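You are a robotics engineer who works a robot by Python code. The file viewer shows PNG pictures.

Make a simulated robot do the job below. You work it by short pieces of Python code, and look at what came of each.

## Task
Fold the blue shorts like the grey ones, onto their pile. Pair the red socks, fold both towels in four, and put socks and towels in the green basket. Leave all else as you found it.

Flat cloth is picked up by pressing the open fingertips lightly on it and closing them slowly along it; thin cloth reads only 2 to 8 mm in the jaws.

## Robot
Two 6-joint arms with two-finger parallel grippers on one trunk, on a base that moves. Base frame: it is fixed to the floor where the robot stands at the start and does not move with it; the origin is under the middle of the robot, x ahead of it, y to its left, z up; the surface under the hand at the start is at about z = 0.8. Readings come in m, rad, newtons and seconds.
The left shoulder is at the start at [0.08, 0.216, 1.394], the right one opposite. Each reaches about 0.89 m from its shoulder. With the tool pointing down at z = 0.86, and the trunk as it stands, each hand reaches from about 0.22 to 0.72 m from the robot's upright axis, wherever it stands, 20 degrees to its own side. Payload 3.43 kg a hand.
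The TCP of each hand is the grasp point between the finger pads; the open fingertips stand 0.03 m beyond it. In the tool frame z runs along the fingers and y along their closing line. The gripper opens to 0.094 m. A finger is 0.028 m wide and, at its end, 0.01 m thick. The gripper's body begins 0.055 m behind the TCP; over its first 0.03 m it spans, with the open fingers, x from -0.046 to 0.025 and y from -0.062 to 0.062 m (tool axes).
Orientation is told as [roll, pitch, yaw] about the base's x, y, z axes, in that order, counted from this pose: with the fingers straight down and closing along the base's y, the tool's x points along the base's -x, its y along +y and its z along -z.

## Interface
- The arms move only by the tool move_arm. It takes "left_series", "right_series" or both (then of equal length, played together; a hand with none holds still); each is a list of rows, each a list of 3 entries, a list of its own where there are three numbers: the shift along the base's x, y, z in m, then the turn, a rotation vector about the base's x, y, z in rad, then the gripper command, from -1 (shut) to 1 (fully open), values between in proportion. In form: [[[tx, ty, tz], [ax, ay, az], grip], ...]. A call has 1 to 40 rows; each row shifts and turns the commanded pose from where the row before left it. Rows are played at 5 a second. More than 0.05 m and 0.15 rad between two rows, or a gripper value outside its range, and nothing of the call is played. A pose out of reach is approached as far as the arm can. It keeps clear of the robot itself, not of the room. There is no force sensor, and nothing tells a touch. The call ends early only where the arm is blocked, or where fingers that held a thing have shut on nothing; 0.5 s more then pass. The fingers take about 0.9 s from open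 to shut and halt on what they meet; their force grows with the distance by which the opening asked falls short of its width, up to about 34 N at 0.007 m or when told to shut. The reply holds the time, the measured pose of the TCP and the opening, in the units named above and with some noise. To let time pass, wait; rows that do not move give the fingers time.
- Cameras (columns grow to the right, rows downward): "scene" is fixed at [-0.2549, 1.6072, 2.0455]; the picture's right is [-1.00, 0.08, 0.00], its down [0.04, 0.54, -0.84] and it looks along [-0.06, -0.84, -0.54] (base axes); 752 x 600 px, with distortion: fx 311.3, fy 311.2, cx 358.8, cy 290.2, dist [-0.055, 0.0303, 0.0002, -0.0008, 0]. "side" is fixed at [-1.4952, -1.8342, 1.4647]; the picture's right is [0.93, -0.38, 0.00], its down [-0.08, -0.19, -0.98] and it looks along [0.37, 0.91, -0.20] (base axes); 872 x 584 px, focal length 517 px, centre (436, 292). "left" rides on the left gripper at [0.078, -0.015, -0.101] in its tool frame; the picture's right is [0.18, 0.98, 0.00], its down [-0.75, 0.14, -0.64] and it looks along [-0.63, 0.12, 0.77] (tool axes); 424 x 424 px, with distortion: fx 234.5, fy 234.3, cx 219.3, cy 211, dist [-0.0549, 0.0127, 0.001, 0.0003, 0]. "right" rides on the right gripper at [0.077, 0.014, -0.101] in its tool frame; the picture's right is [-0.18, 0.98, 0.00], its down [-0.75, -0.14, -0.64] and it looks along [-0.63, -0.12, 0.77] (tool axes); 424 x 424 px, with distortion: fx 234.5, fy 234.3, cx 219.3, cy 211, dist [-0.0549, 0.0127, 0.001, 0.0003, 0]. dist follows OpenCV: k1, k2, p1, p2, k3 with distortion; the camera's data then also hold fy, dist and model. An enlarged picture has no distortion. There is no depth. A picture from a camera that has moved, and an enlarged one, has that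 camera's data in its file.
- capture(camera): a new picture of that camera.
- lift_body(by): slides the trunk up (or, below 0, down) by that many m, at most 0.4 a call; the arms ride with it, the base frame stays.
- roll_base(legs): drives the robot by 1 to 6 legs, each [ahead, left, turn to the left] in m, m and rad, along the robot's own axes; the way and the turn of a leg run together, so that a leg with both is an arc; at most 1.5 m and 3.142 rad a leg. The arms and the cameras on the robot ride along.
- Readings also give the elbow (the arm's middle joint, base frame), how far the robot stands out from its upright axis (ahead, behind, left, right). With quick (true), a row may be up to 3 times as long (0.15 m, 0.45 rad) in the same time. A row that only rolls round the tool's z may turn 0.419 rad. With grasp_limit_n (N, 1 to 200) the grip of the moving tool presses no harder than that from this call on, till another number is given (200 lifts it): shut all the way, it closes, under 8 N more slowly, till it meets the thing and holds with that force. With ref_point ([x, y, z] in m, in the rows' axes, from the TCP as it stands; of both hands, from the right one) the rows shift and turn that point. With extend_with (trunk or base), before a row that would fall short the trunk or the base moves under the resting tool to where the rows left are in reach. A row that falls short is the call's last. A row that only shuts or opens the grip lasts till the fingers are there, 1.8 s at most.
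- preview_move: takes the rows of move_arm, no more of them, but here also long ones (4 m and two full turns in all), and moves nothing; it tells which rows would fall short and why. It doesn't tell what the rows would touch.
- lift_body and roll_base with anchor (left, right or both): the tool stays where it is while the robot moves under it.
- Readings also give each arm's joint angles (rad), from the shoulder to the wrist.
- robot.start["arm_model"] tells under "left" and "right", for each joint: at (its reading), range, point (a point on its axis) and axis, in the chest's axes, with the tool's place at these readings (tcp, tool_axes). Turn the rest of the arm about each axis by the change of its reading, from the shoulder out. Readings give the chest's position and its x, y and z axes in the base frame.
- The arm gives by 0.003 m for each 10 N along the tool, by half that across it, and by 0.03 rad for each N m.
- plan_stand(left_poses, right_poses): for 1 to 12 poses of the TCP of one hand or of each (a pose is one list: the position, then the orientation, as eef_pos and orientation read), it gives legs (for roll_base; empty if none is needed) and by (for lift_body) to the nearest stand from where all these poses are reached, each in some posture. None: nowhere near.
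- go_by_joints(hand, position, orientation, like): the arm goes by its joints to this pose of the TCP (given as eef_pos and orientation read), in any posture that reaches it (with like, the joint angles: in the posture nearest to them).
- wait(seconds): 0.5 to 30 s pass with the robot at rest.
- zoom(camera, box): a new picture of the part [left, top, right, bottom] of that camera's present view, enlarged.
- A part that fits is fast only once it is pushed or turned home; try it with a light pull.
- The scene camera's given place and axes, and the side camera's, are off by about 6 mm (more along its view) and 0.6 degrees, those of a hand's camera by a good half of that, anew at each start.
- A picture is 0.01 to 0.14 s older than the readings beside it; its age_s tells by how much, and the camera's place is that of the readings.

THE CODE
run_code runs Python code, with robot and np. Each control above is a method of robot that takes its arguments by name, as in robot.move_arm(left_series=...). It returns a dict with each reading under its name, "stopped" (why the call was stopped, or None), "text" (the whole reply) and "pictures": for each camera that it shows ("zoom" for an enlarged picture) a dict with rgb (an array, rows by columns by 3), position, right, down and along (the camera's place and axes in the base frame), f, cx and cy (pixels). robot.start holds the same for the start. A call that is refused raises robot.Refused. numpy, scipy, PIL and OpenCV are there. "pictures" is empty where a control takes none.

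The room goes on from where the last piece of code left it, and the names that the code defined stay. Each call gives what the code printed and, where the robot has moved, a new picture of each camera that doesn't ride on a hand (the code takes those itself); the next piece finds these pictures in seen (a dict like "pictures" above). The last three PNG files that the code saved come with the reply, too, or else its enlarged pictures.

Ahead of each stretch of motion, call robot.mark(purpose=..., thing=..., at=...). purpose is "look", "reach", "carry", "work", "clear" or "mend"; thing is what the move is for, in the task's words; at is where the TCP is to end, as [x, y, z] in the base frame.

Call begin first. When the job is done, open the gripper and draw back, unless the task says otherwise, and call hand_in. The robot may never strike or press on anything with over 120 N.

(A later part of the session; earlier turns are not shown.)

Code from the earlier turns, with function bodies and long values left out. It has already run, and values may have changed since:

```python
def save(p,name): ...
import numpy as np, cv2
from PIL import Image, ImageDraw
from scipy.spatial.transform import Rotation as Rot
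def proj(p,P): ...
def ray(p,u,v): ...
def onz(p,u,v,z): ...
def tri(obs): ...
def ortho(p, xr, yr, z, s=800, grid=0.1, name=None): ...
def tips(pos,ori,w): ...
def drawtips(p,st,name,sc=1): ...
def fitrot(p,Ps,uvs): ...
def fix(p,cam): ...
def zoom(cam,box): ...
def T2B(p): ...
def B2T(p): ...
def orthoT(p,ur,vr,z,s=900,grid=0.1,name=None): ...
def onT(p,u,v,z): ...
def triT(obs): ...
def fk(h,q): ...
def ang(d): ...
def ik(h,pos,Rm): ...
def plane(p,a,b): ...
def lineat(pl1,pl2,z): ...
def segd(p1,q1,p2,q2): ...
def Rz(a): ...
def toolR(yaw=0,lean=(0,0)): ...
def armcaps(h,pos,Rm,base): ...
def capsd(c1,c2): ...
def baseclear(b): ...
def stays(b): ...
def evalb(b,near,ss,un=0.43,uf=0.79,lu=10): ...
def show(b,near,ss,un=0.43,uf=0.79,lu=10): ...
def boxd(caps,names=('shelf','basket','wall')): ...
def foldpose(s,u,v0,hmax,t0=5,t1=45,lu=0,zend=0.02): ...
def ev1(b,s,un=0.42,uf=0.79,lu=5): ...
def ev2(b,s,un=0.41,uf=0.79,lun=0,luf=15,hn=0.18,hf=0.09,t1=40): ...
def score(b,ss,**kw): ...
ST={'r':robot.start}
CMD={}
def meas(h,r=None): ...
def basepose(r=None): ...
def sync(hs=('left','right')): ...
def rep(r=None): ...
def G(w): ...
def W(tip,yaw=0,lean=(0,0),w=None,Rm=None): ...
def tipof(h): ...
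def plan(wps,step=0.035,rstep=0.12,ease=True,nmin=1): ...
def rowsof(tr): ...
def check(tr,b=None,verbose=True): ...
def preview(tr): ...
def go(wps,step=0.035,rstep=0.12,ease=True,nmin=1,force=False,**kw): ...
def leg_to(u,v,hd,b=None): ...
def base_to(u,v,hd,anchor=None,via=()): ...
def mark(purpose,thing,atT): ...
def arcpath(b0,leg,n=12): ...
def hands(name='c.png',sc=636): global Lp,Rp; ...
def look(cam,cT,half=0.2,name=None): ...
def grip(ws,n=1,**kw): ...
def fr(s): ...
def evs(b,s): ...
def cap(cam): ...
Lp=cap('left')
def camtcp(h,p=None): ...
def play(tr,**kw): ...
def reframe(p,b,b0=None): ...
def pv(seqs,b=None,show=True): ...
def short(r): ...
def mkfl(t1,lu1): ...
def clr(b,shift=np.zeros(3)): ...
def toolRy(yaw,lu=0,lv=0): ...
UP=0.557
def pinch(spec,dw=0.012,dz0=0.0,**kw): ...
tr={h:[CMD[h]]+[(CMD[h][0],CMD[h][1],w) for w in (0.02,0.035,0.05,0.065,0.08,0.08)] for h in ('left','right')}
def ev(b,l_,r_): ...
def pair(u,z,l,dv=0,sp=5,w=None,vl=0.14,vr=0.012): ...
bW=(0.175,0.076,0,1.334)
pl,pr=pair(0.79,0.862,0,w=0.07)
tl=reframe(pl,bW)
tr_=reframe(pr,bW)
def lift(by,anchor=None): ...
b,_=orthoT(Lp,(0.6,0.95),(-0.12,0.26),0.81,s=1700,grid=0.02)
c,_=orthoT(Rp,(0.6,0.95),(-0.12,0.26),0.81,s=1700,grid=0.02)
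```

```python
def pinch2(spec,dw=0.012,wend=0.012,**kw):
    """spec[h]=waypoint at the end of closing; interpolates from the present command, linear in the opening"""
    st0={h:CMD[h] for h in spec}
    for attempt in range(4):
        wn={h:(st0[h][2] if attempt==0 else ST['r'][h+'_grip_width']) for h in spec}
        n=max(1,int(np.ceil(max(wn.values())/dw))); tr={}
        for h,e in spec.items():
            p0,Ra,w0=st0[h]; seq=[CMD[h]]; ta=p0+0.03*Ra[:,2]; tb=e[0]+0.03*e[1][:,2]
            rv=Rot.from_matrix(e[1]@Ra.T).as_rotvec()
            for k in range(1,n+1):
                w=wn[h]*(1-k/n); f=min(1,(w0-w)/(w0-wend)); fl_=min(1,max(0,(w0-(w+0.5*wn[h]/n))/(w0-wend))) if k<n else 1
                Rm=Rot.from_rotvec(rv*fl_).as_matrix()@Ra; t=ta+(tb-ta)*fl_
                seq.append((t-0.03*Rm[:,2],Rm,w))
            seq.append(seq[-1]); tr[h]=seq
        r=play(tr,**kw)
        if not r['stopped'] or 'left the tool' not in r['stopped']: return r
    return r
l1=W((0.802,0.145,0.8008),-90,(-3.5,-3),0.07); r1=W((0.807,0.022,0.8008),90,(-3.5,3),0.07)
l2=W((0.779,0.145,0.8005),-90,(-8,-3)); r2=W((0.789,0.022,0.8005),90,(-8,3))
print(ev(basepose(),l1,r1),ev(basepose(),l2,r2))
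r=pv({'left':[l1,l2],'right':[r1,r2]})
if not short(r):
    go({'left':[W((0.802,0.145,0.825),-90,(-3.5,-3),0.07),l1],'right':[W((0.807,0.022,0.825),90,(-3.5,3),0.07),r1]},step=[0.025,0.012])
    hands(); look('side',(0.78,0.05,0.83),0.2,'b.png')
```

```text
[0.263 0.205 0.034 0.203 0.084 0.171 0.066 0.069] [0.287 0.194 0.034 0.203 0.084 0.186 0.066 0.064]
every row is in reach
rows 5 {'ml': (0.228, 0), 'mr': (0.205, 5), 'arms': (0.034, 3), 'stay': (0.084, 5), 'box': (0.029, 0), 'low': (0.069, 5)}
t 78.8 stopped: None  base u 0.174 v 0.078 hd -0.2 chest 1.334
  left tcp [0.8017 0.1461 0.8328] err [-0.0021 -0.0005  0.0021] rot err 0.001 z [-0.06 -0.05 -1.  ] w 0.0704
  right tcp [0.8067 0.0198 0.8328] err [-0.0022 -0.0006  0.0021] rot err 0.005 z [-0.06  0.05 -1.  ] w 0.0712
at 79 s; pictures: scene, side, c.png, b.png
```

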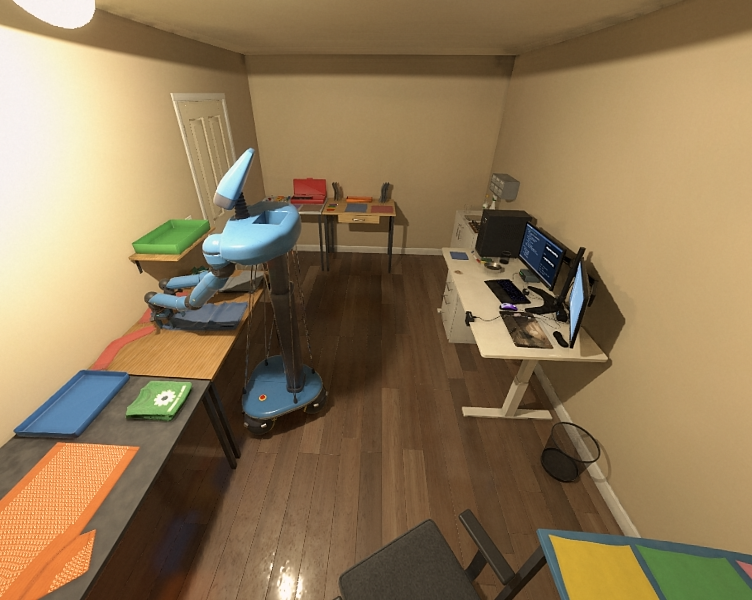

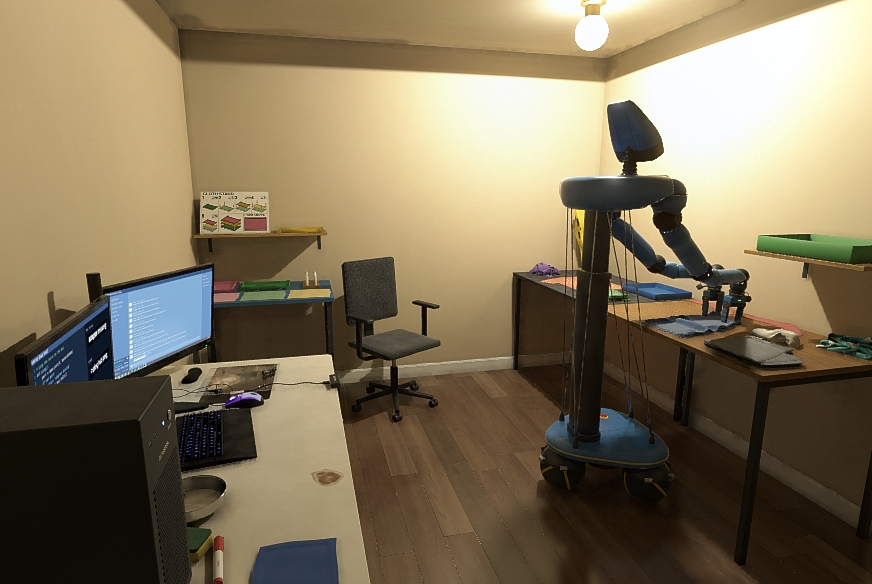

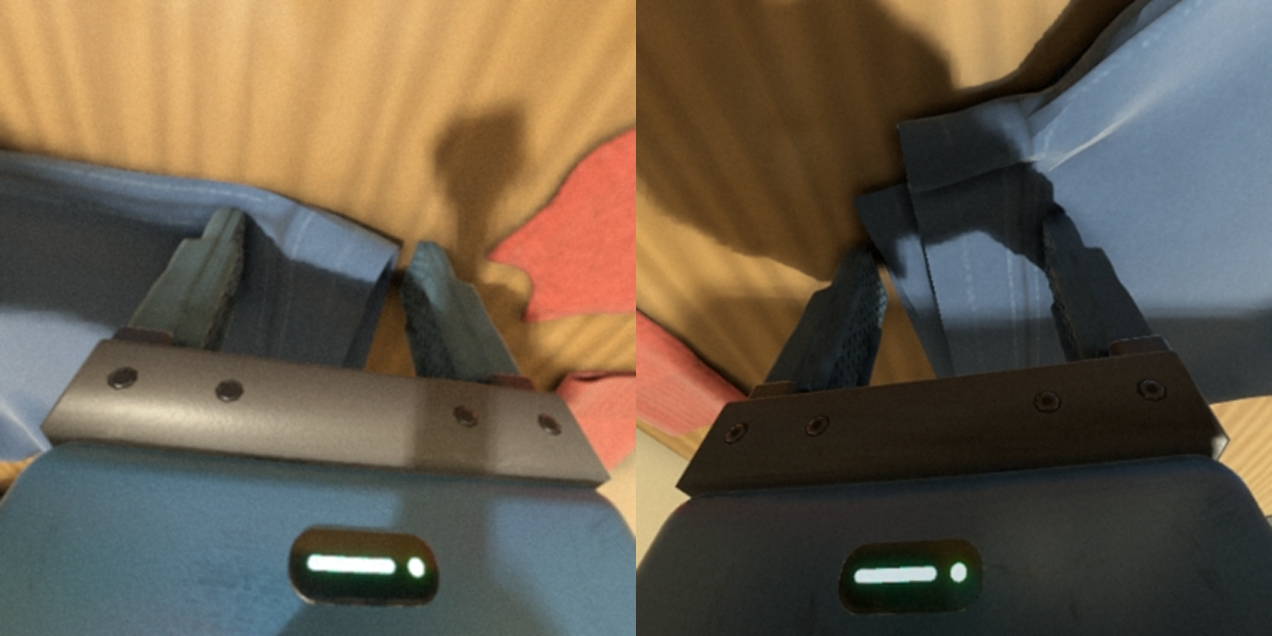

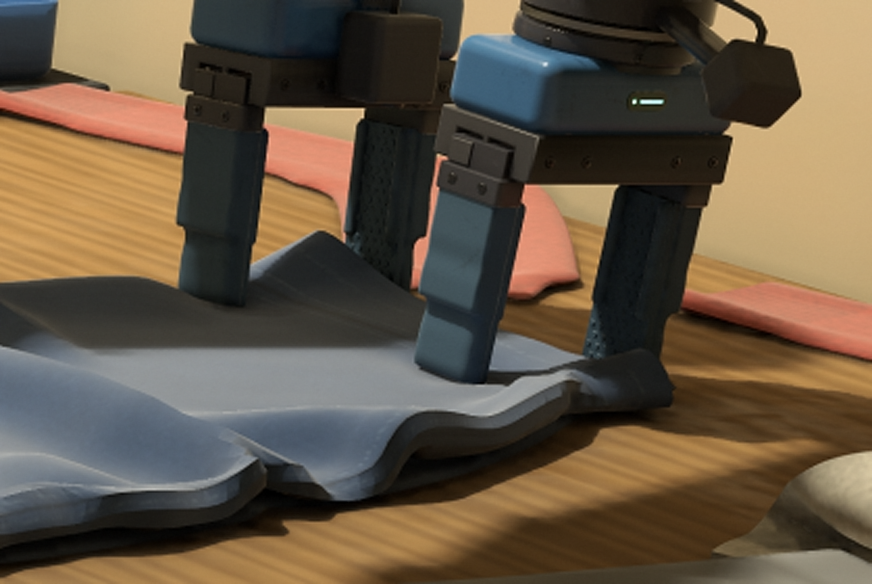

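```python
pinch2({'left':l2,'right':r2},dw=0.01)
hands(); look('side',(0.78,0.05,0.83),0.2,'b.png'); look('scene',(0.68,0.03,0.83),0.35,'a.png');
```

```text
t 81.8 stopped: None  base u 0.174 v 0.078 hd -0.2 chest 1.334
  left tcp [0.7804 0.1457 0.8332] err [-0.0028 -0.0009  0.003 ] rot err 0.002 z [-0.14 -0.05 -0.99] w 0.0108
  right tcp [0.7908 0.0206 0.8343] err [-0.0023  0.0002  0.0041] rot err 0.002 z [-0.14  0.05 -0.99] w 0.0116
at 82 s; pictures: scene, side, c.png, b.png, a.png
```

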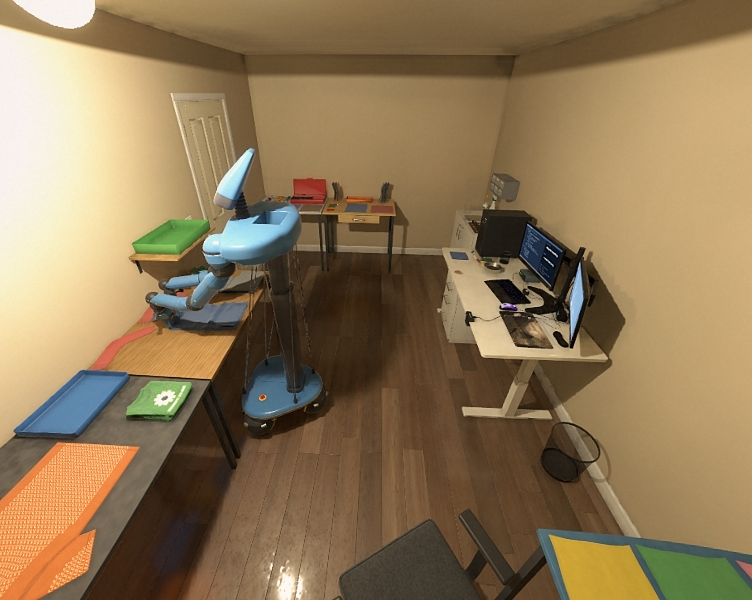

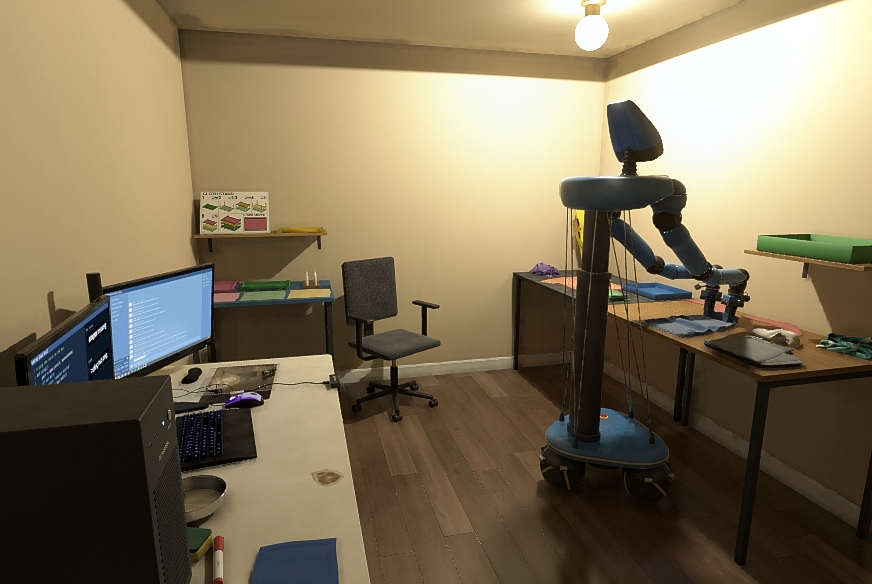

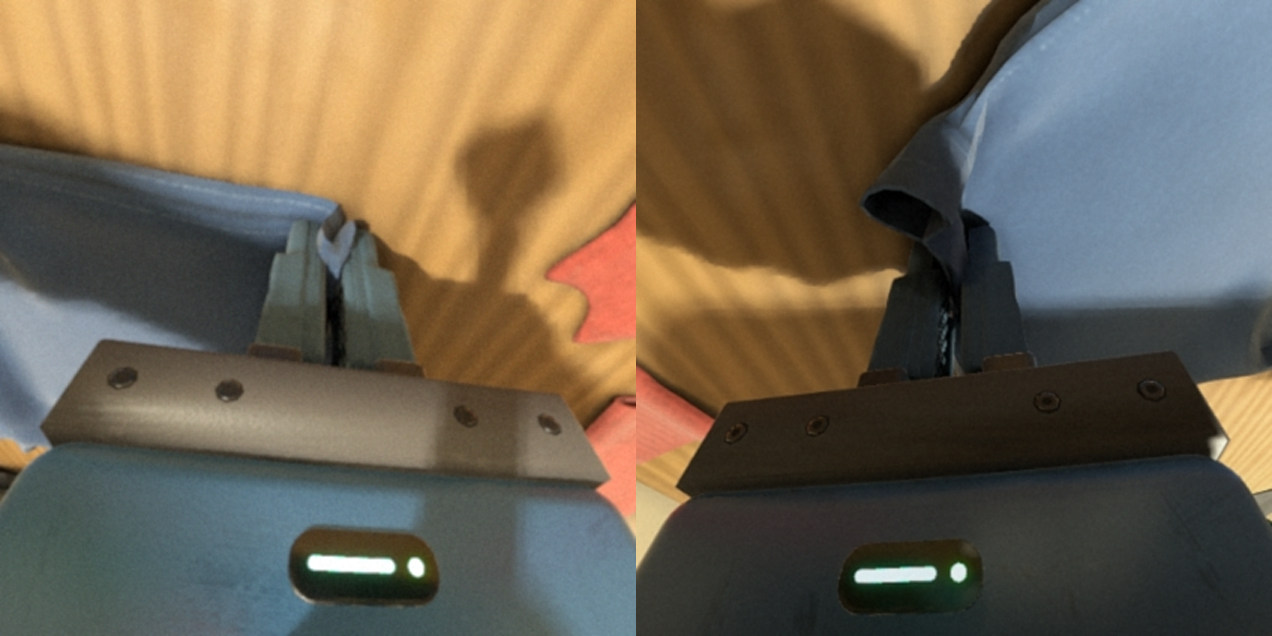

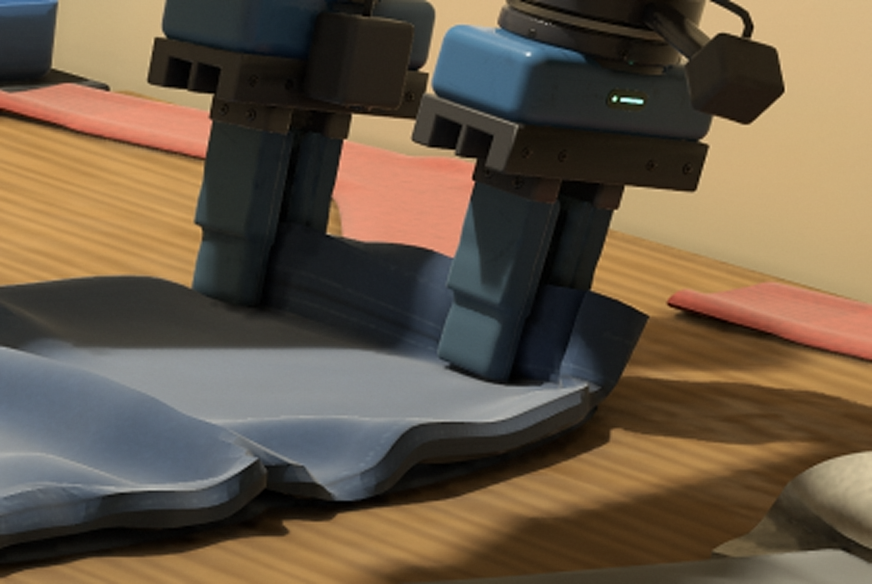

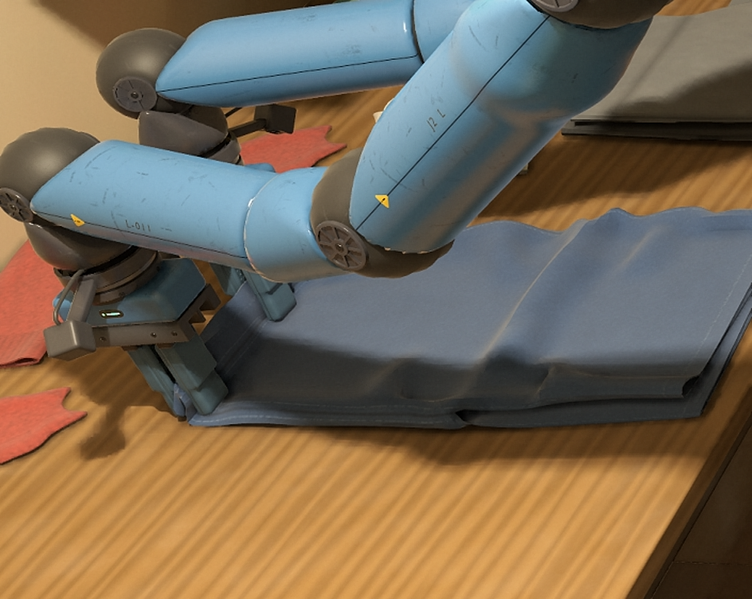

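```python
def pr2(u,z,l,dv=0,w=None,du=0.0): 
    return W((u,0.145+dv,z),-90,(l,-3),w),W((u+du,0.022+dv,z),90,(l,3),w)
ps=[pr2(0.772,0.85,3,du=0.008),pr2(0.755,0.93,25,du=0.003),pr2(0.735,1.03,48),pr2(0.722,1.16,72)]
for p in ps: print(ev(basepose(),*p))
r=pv({'left':[p[0] for p in ps],'right':[p[1] for p in ps]})
mark('carry','blue shorts',(0.6,-0.36,0.88))
if not short(r):
    go({'left':[p[0] for p in ps],'right':[p[1] for p in ps]},step=0.03)
    hands(); look('side',(0.65,0.05,0.98),0.42,'b.png'); look('scene',(0.68,0.03,0.98),0.45,'a.png');
```

```text
[0.229 0.255 0.034 0.192 0.084 0.187 0.052 0.118]
[0.281 0.289 0.033 0.15  0.082 0.189 0.064 0.136]
[0.33  0.351 0.032 0.125 0.068 0.18  0.076 0.12 ]
[0.102 0.125 0.029 0.117 0.057 0.196 0.075 0.119]
every row is in reach
rows 14 {'ml': (0.102, 14), 'mr': (0.125, 14), 'arms': (0.029, 14), 'stay': (0.057, 13), 'box': (0.042, 4), 'low': (0.064, 0)}
t 85.0 stopped: None  base u 0.174 v 0.078 hd -0.1 chest 1.334
  left tcp [0.6913 0.145  1.1704] err [-0.0022 -0.0012  0.0012] rot err 0.007 z [ 0.95 -0.04 -0.31] w 0.0088
  right tcp [0.6917 0.0208 1.1693] err [-0.0018  0.      0.0001] rot err 0.008 z [ 0.95  0.04 -0.31] w 0.0084
at 86 s; pictures: scene, side, c.png, b.png, a.png
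```

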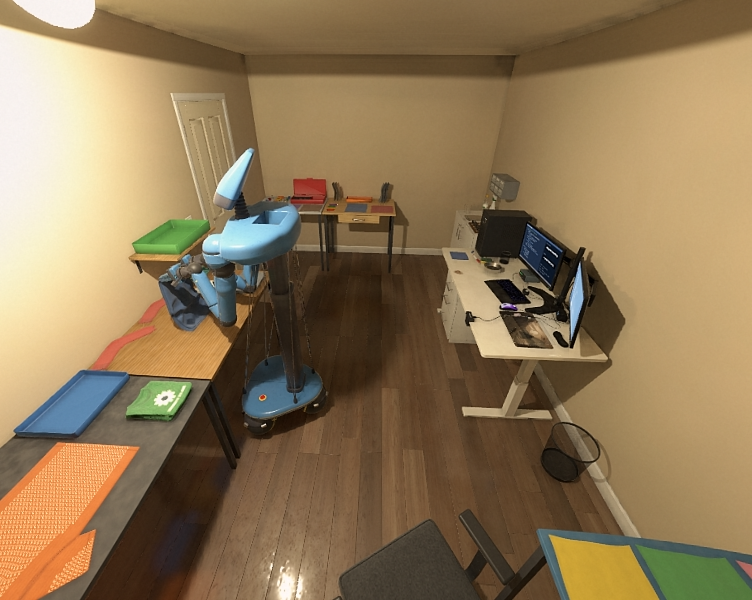

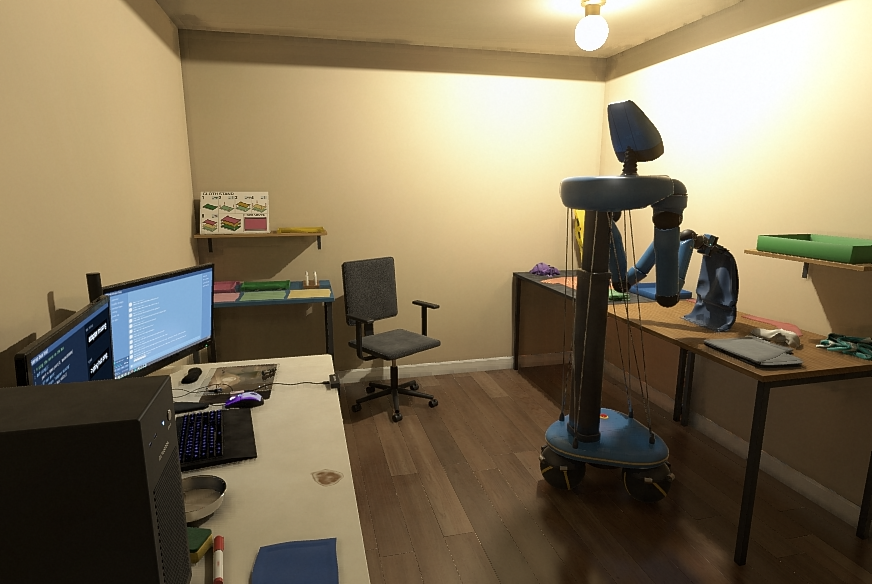

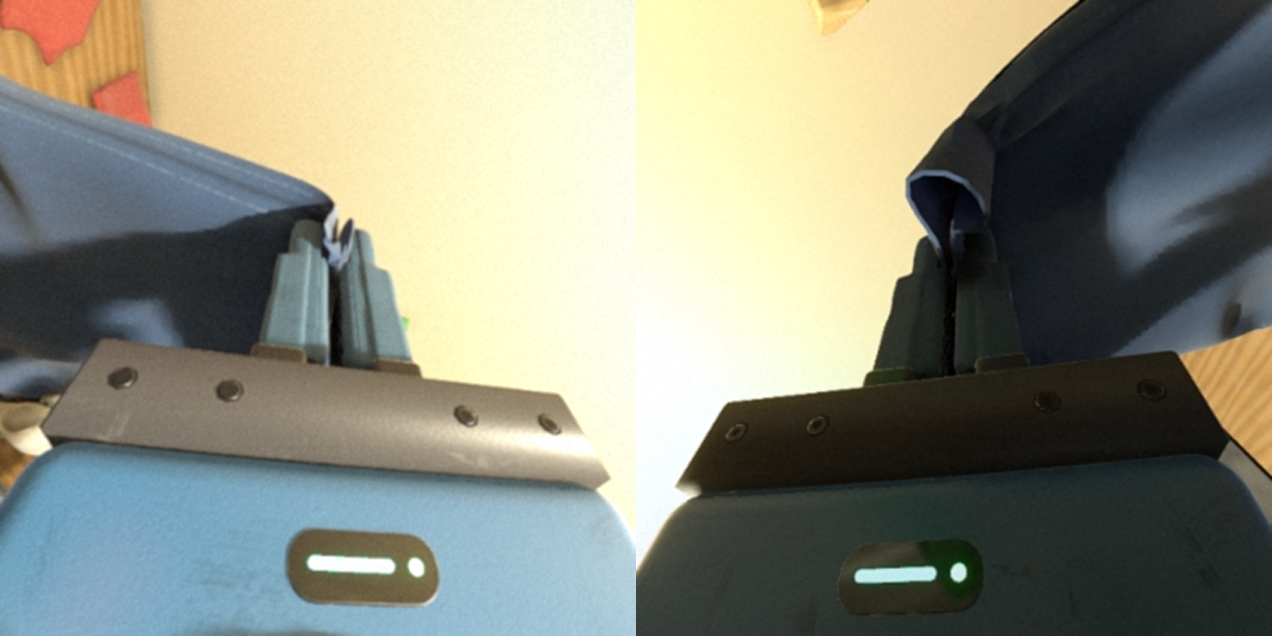

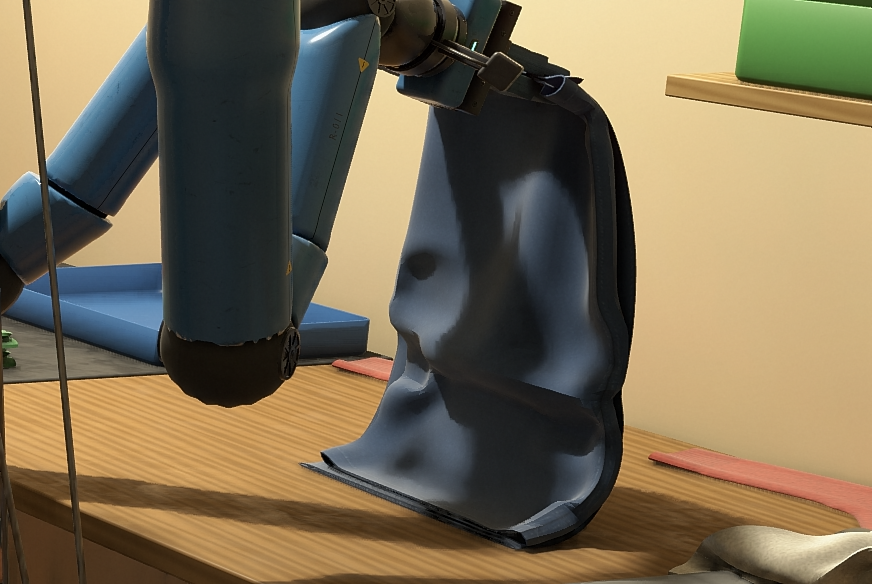

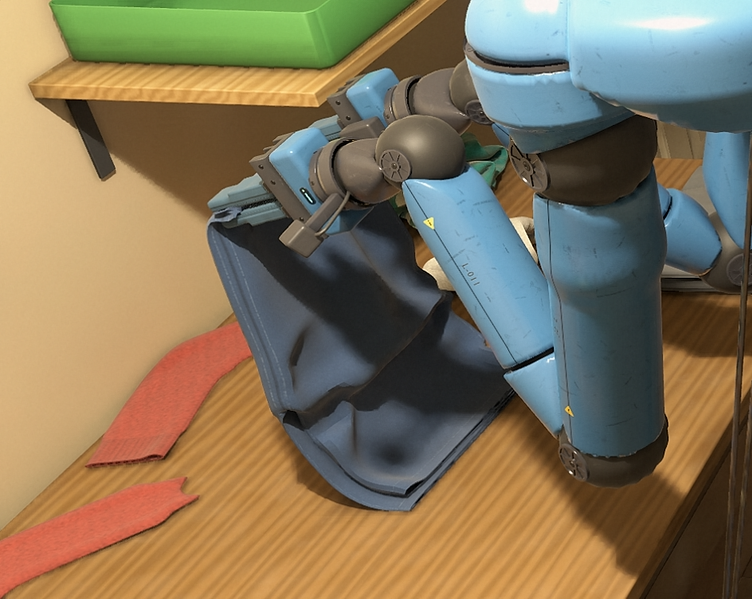

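```python
lift(0.125)
look('side',(0.7,0.05,1.05),0.42,'b.png'); look('scene',(0.7,0.03,1.05),0.45,'a.png');
```

```text
t 88.1 stopped: None  base u 0.174 v 0.078 hd -0.1 chest 1.459
  left tcp [0.6915 0.1454 1.2949] err [0. 0. 0.] rot err 0.000 z [ 0.95 -0.04 -0.32] w 0.0088
  right tcp [0.6917 0.021  1.2937] err [0. 0. 0.] rot err 0.000 z [ 0.95  0.04 -0.31] w 0.0084
at 90 s; pictures: scene, side, b.png, a.png
```

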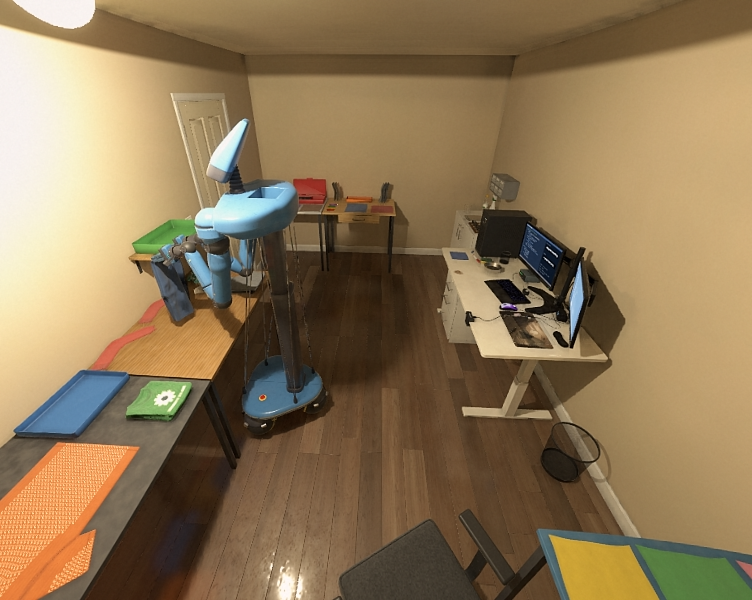

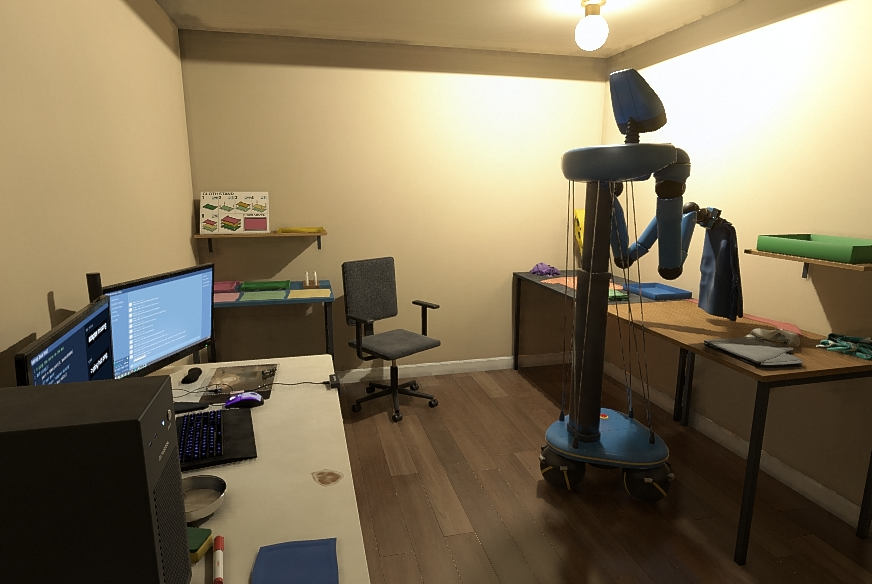

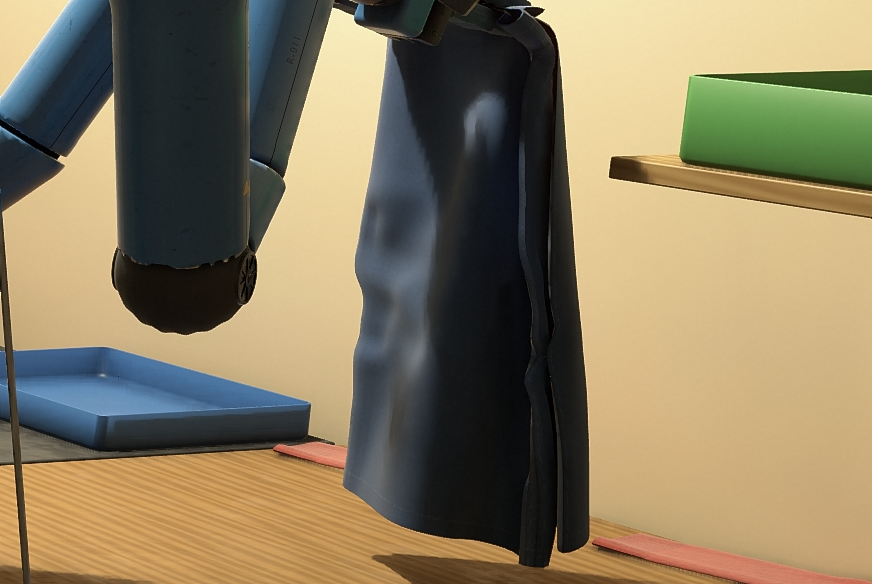

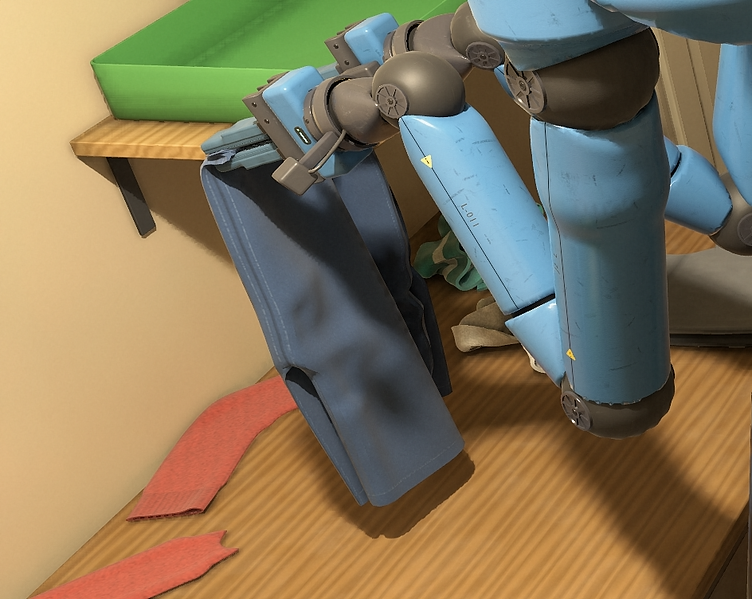

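```python
Dz=look('side',(0.7,0.05,1.05),0.42); Sz=look('scene',(0.7,0.03,1.05),0.45)
for nm,a,b in (('inner',(345,487),(372,505)),('flute',(425,531),(463,447)),('outer',(535,567),(450,393))):
    print(nm,triT([(Dz,*a),(Sz,*b)]))
```

```text
inner (array([0.7083, 0.1399, 0.8583]), array([0.0016, 0.0016]))
flute (array([0.6775, 0.0139, 0.8476]), array([0.0052, 0.0052]))
outer (array([ 0.7254, -0.0684,  0.8469]), array([0.011, 0.011]))
at 92 s; pictures: 217_zoom.png, 218_zoom.png
```

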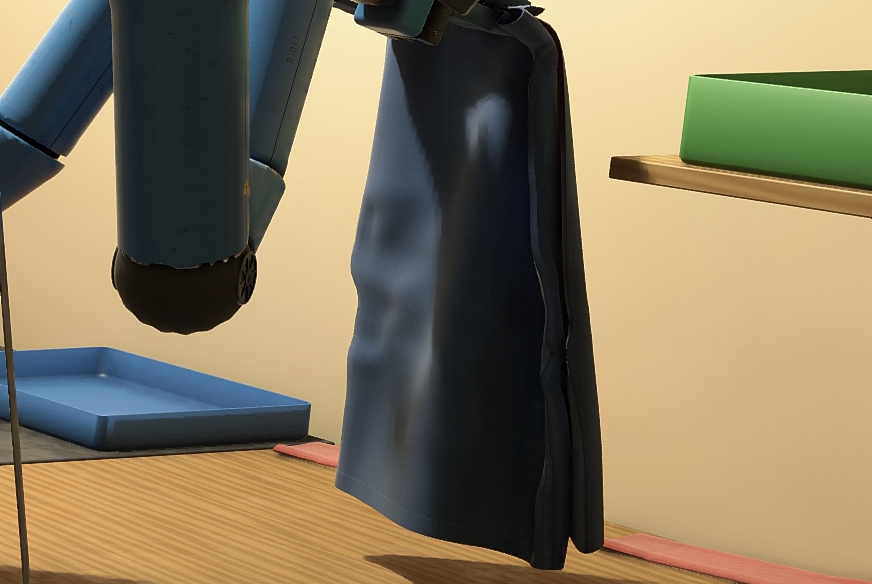

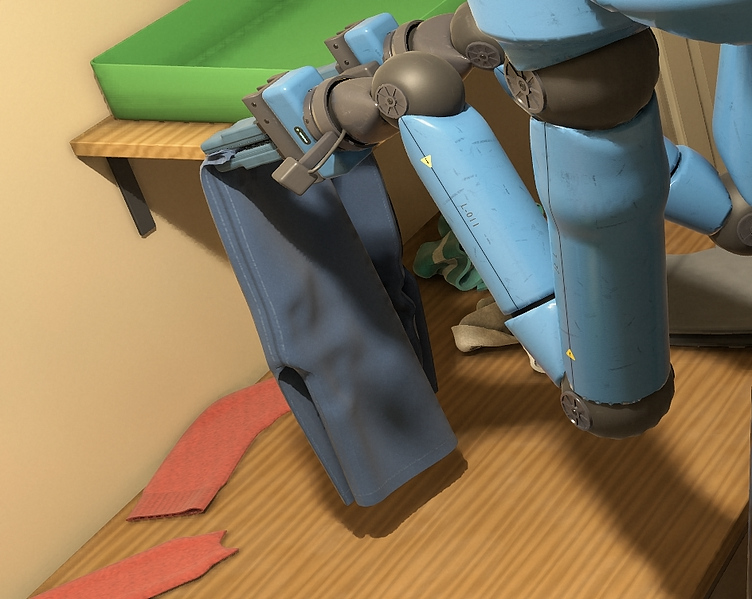

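```python
base_to(-0.06,-0.362,0,via=[(0.03,0.02,0)])
print(tipof('left'),tipof('right'))
Dz=look('side',(0.5,-0.4,1.02),0.45,'b.png'); Sz=look('scene',(0.5,-0.4,1.0),0.45,'a.png'); hands()
```

```text
t 96.3 stopped: None  base u -0.059 v -0.362 hd 0.2 chest 1.459
  left tcp [ 0.4562 -0.2918  1.2957] err [0. 0. 0.] rot err 0.000 z [ 0.95 -0.04 -0.31] w 0.0088
  right tcp [ 0.4574 -0.4159  1.2946] err [0. 0. 0.] rot err 0.000 z [ 0.95  0.05 -0.31] w 0.0084
[ 0.4848 -0.293   1.2865] [ 0.4858 -0.4146  1.2852]
at 99 s; pictures: scene, side, b.png, a.png, c.png
```

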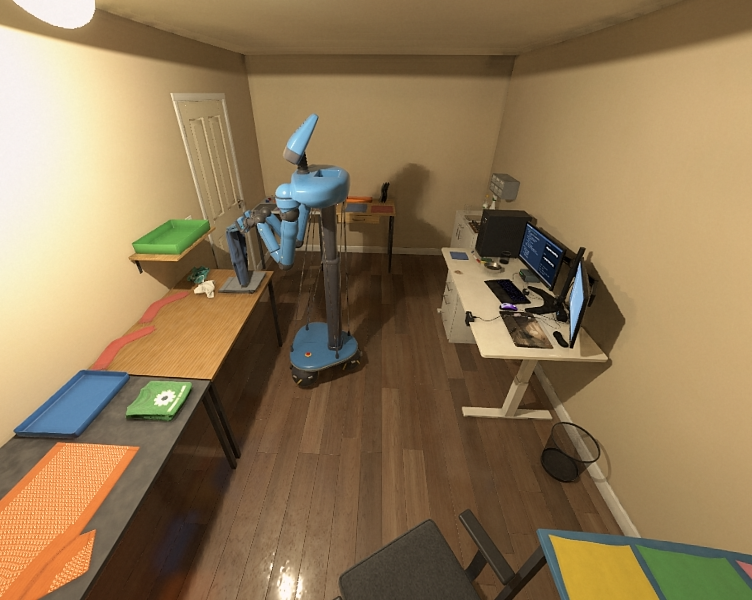

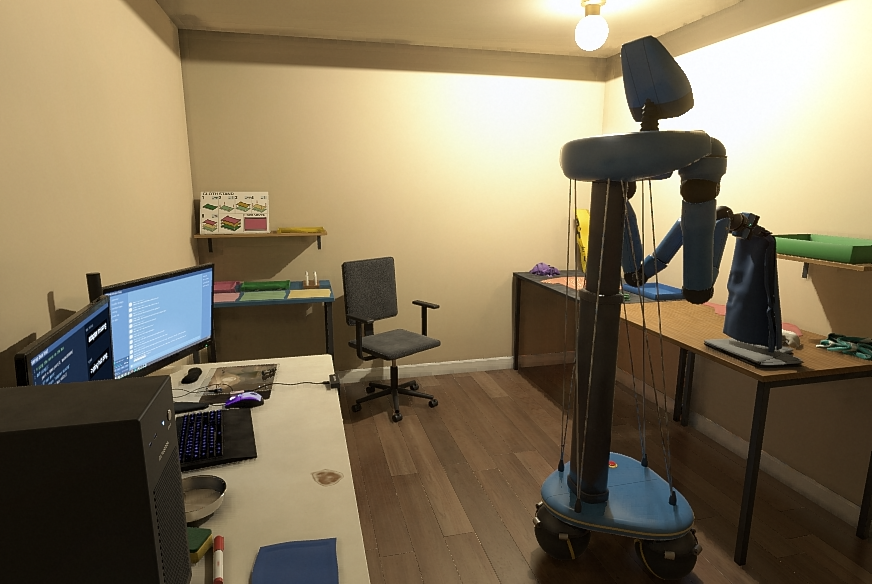

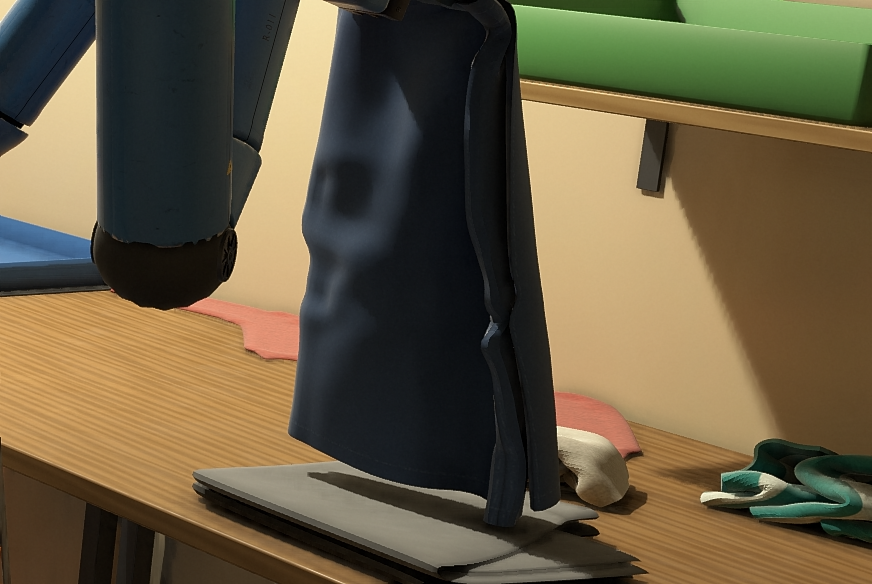

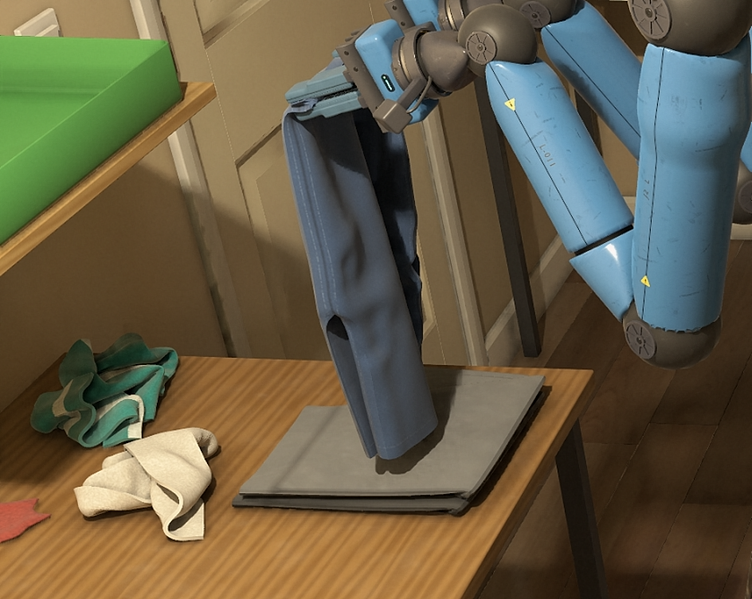

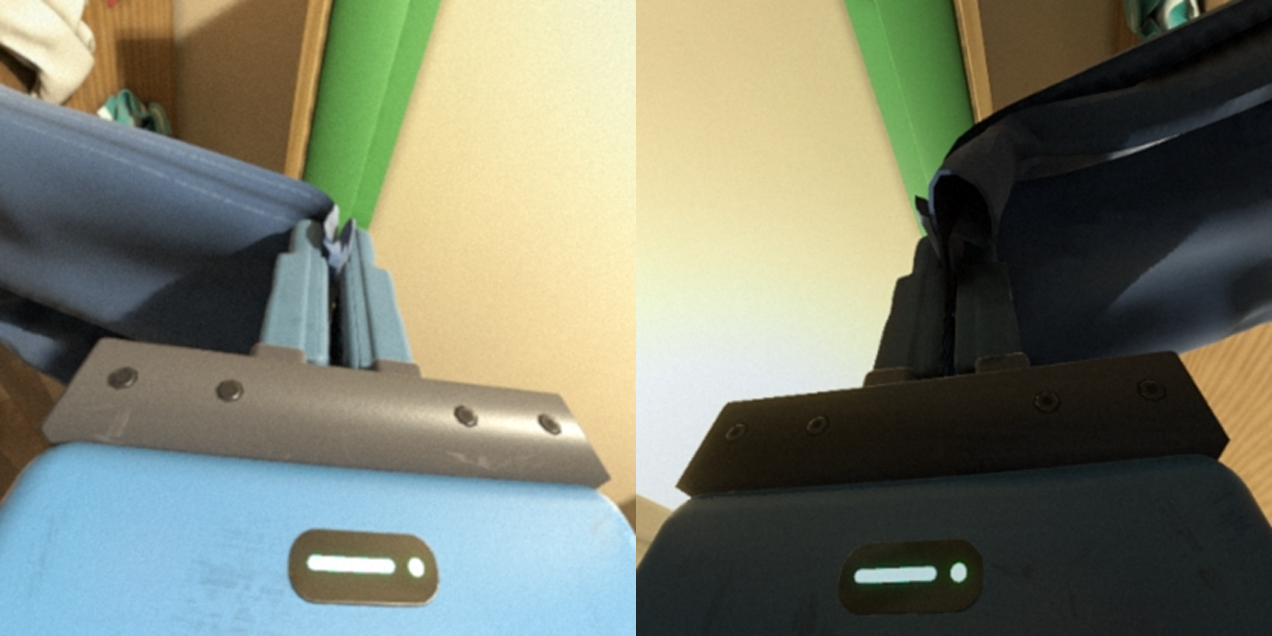

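```python
DV=-0.44
ps=[pr2(0.56,1.287,72,DV),pr2(0.615,1.283,70,DV),pr2(0.61,1.266,69,DV),pr2(0.545,1.252,68,DV),pr2(0.475,1.215,67,DV)]
for p in ps: print(ev(basepose(),*p))
r=pv({'left':[p[0] for p in ps],'right':[p[1] for p in ps]})
mark('work','blue shorts',(0.6,-0.36,0.88))
if not short(r):
    go({'left':[p[0] for p in ps],'right':[p[1] for p in ps]},step=[0.025,0.018,0.008,0.018,0.02])
    Dz=look('side',(0.5,-0.4,0.98),0.45,'b.png'); Sz=look('scene',(0.5,-0.4,0.98),0.42,'a.png')
```

```text
[0.309 0.318 0.029 0.146 0.081 0.186 0.186 0.317]
[0.49  0.498 0.03  0.173 0.083 0.131 0.131 0.314]
[0.49  0.498 0.03  0.166 0.083 0.133 0.133 0.313]
[0.301 0.311 0.03  0.138 0.079 0.196 0.196 0.322]
[0.159 0.17  0.03  0.131 0.042 0.259 0.259 0.356]
every row is in reach
rows 17 {'ml': (0.092, 0), 'mr': (0.114, 0), 'arms': (0.029, 0), 'stay': (0.042, 17), 'box': (0.131, 7), 'low': (0.313, 8)}
t 104.0 stopped: None  base u -0.059 v -0.361 hd 0.2 chest 1.459
  left tcp [ 0.4485 -0.2913  1.226 ] err [ 0.0011  0.0025 -0.0007] rot err 0.002 z [ 0.92 -0.04 -0.39] w 0.0088
  right tcp [ 0.4485 -0.4158  1.2258] err [ 0.0011  0.0034 -0.0009] rot err 0.006 z [ 0.92  0.05 -0.39] w 0.0084
at 105 s; pictures: scene, side, b.png, a.png
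```

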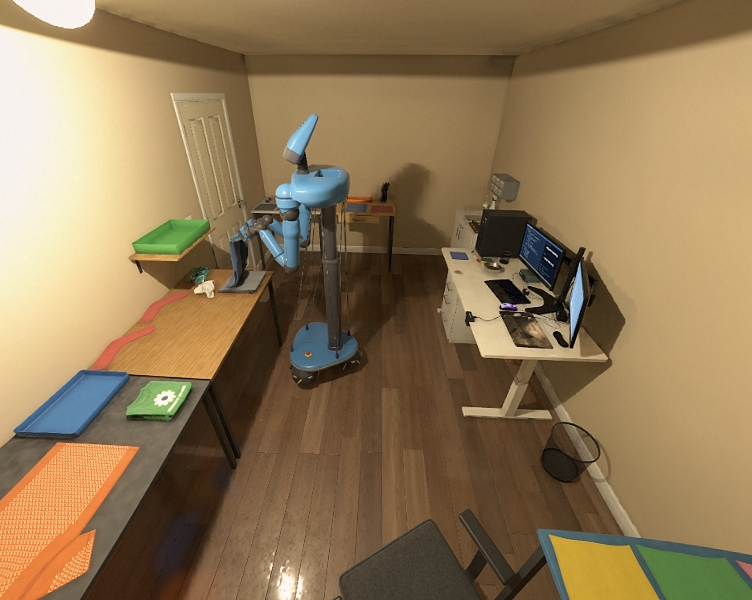

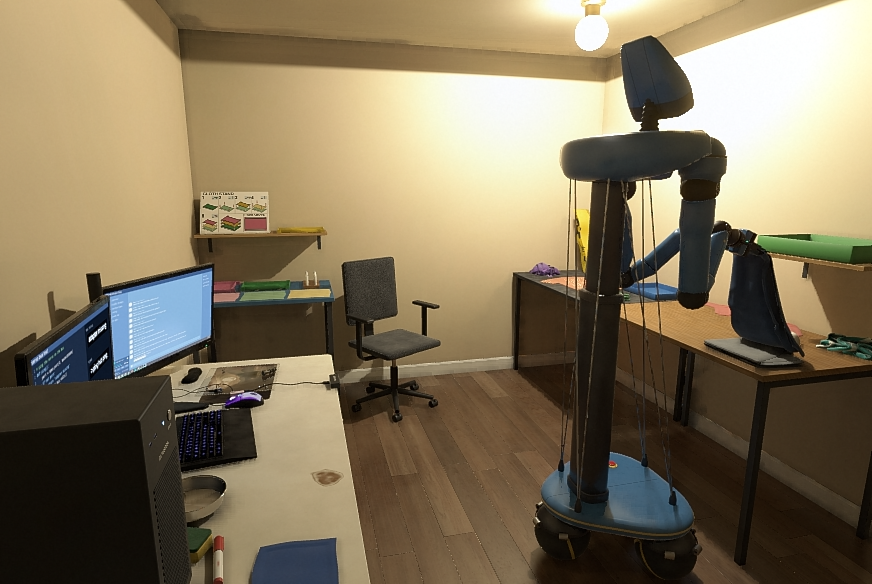

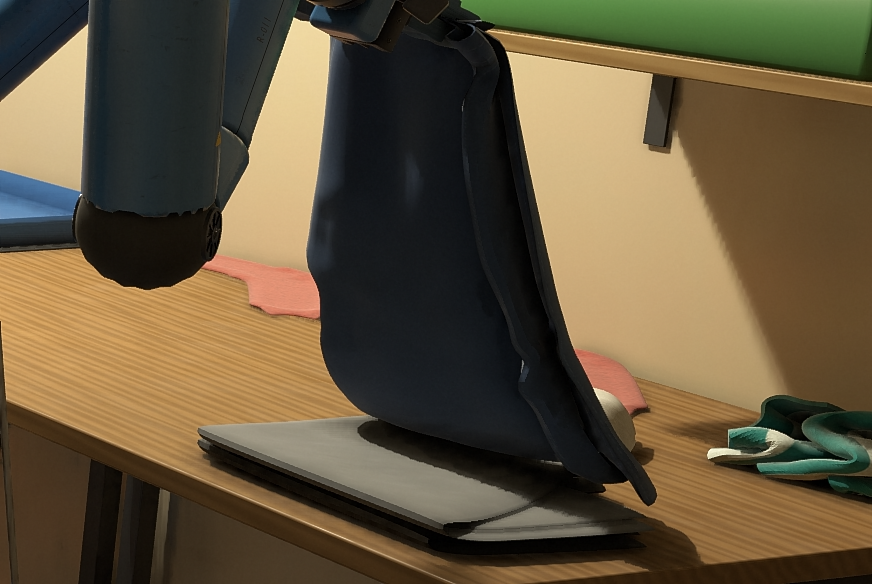

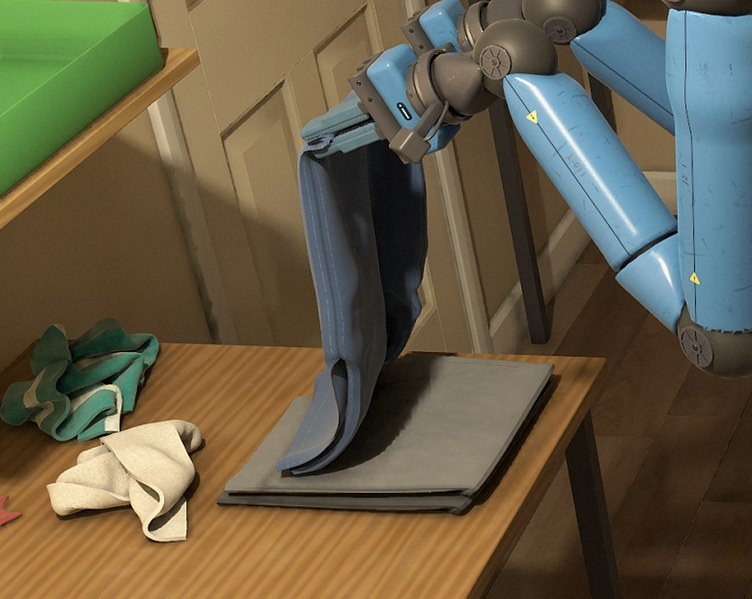

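```python
print('inner hem',onT(Sz,279,466,0.838),onT(Sz,285,472,0.832))
print('outer hem',onT(Dz,648,505,0.828),onT(Dz,615,482,0.835))
for p in (pr2(0.41,1.15,60,DV),pr2(0.37,1.09,52,DV),pr2(0.35,1.05,45,DV),pr2(0.42,1.03,35,DV),pr2(0.52,0.96,22,DV),pr2(0.6,0.87,12,DV)): print(ev(basepose(),*p))
ps=[pr2(0.41,1.15,60,DV),pr2(0.37,1.09,52,DV),pr2(0.35,1.05,45,DV)]
r=pv({'left':[p[0] for p in ps],'right':[p[1] for p in ps]})
```

```text
inner hem [ 0.5954 -0.2894  0.838 ] [ 0.5894 -0.2874  0.832 ]
outer hem [ 0.5828 -0.5533  0.828 ] [ 0.5915 -0.5143  0.835 ]
[0.112 0.123 0.031 0.142 0.053 0.321 0.321 0.334]
[0.143 0.155 0.031 0.136 0.053 0.364 0.364 0.298]
[0.187 0.197 0.032 0.134 0.053 0.391 0.391 0.276]
[0.384 0.392 0.033 0.142 0.04  0.313 0.313 0.258]
[0.506 0.506 0.033 0.152 0.082 0.199 0.199 0.207]
[0.224 0.218 0.034 0.202 0.084 0.149 0.149 0.13 ]
every row is in reach
at 105 s; pictures: scene, side
```

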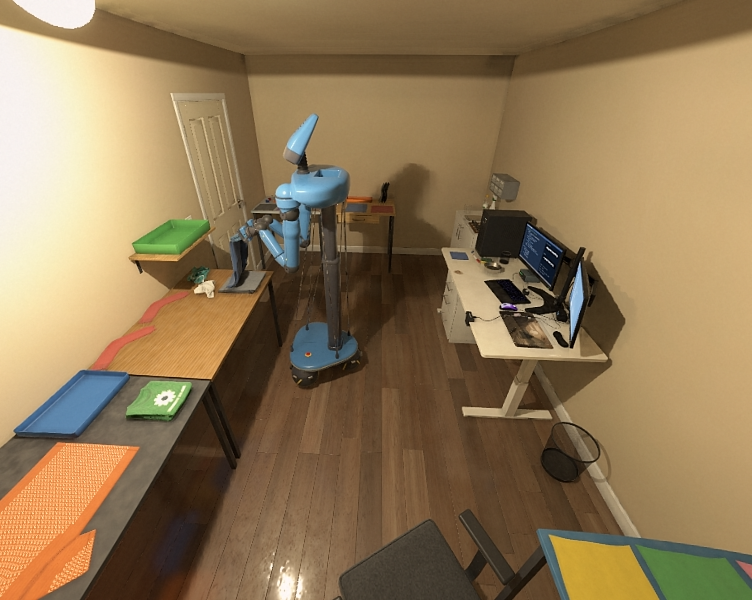

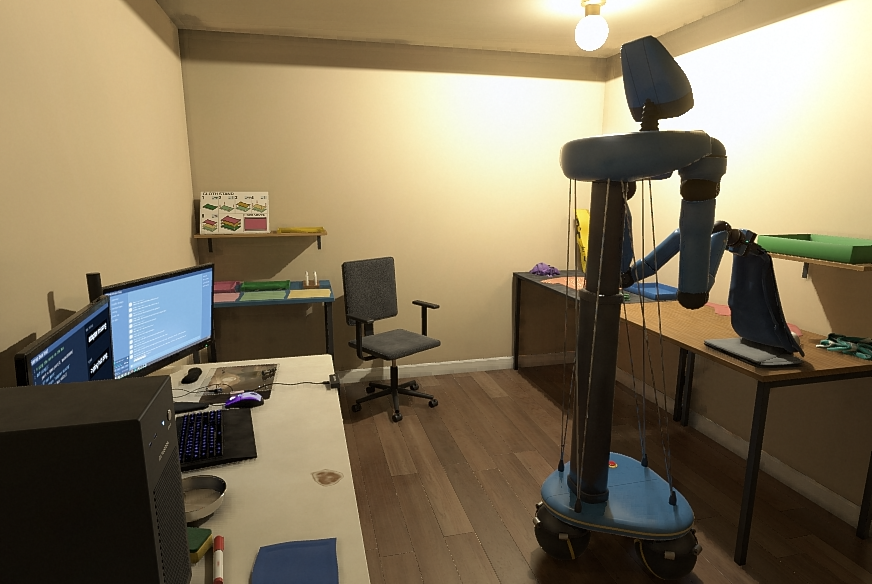

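```python
ps=[pr2(0.41,1.165,62,DV),pr2(0.362,1.11,56,DV),pr2(0.35,1.085,52,DV)]
r=pv({'left':[p[0] for p in ps],'right':[p[1] for p in ps]})
if not short(r):
    go({'left':[p[0] for p in ps],'right':[p[1] for p in ps]},step=0.022)
    Dz=look('side',(0.5,-0.4,0.92),0.35,'b.png'); Sz=look('scene',(0.5,-0.4,0.92),0.35,'a.png'); hands()
```

```text
every row is in reach
rows 9 {'ml': (0.082, 5), 'mr': (0.094, 5), 'arms': (0.03, 1), 'stay': (0.039, 2), 'box': (0.259, 0), 'low': (0.299, 9)}
t 107.3 stopped: None  base u -0.059 v -0.361 hd 0.2 chest 1.459
  left tcp [ 0.3273 -0.2914  1.1033] err [ 0.001   0.0022 -0.0001] rot err 0.006 z [ 0.79 -0.05 -0.61] w 0.0088
  right tcp [ 0.3273 -0.4162  1.1039] err [0.0009 0.0032 0.0005] rot err 0.009 z [ 0.79  0.05 -0.61] w 0.0084
at 108 s; pictures: scene, side, b.png, a.png, c.png
```

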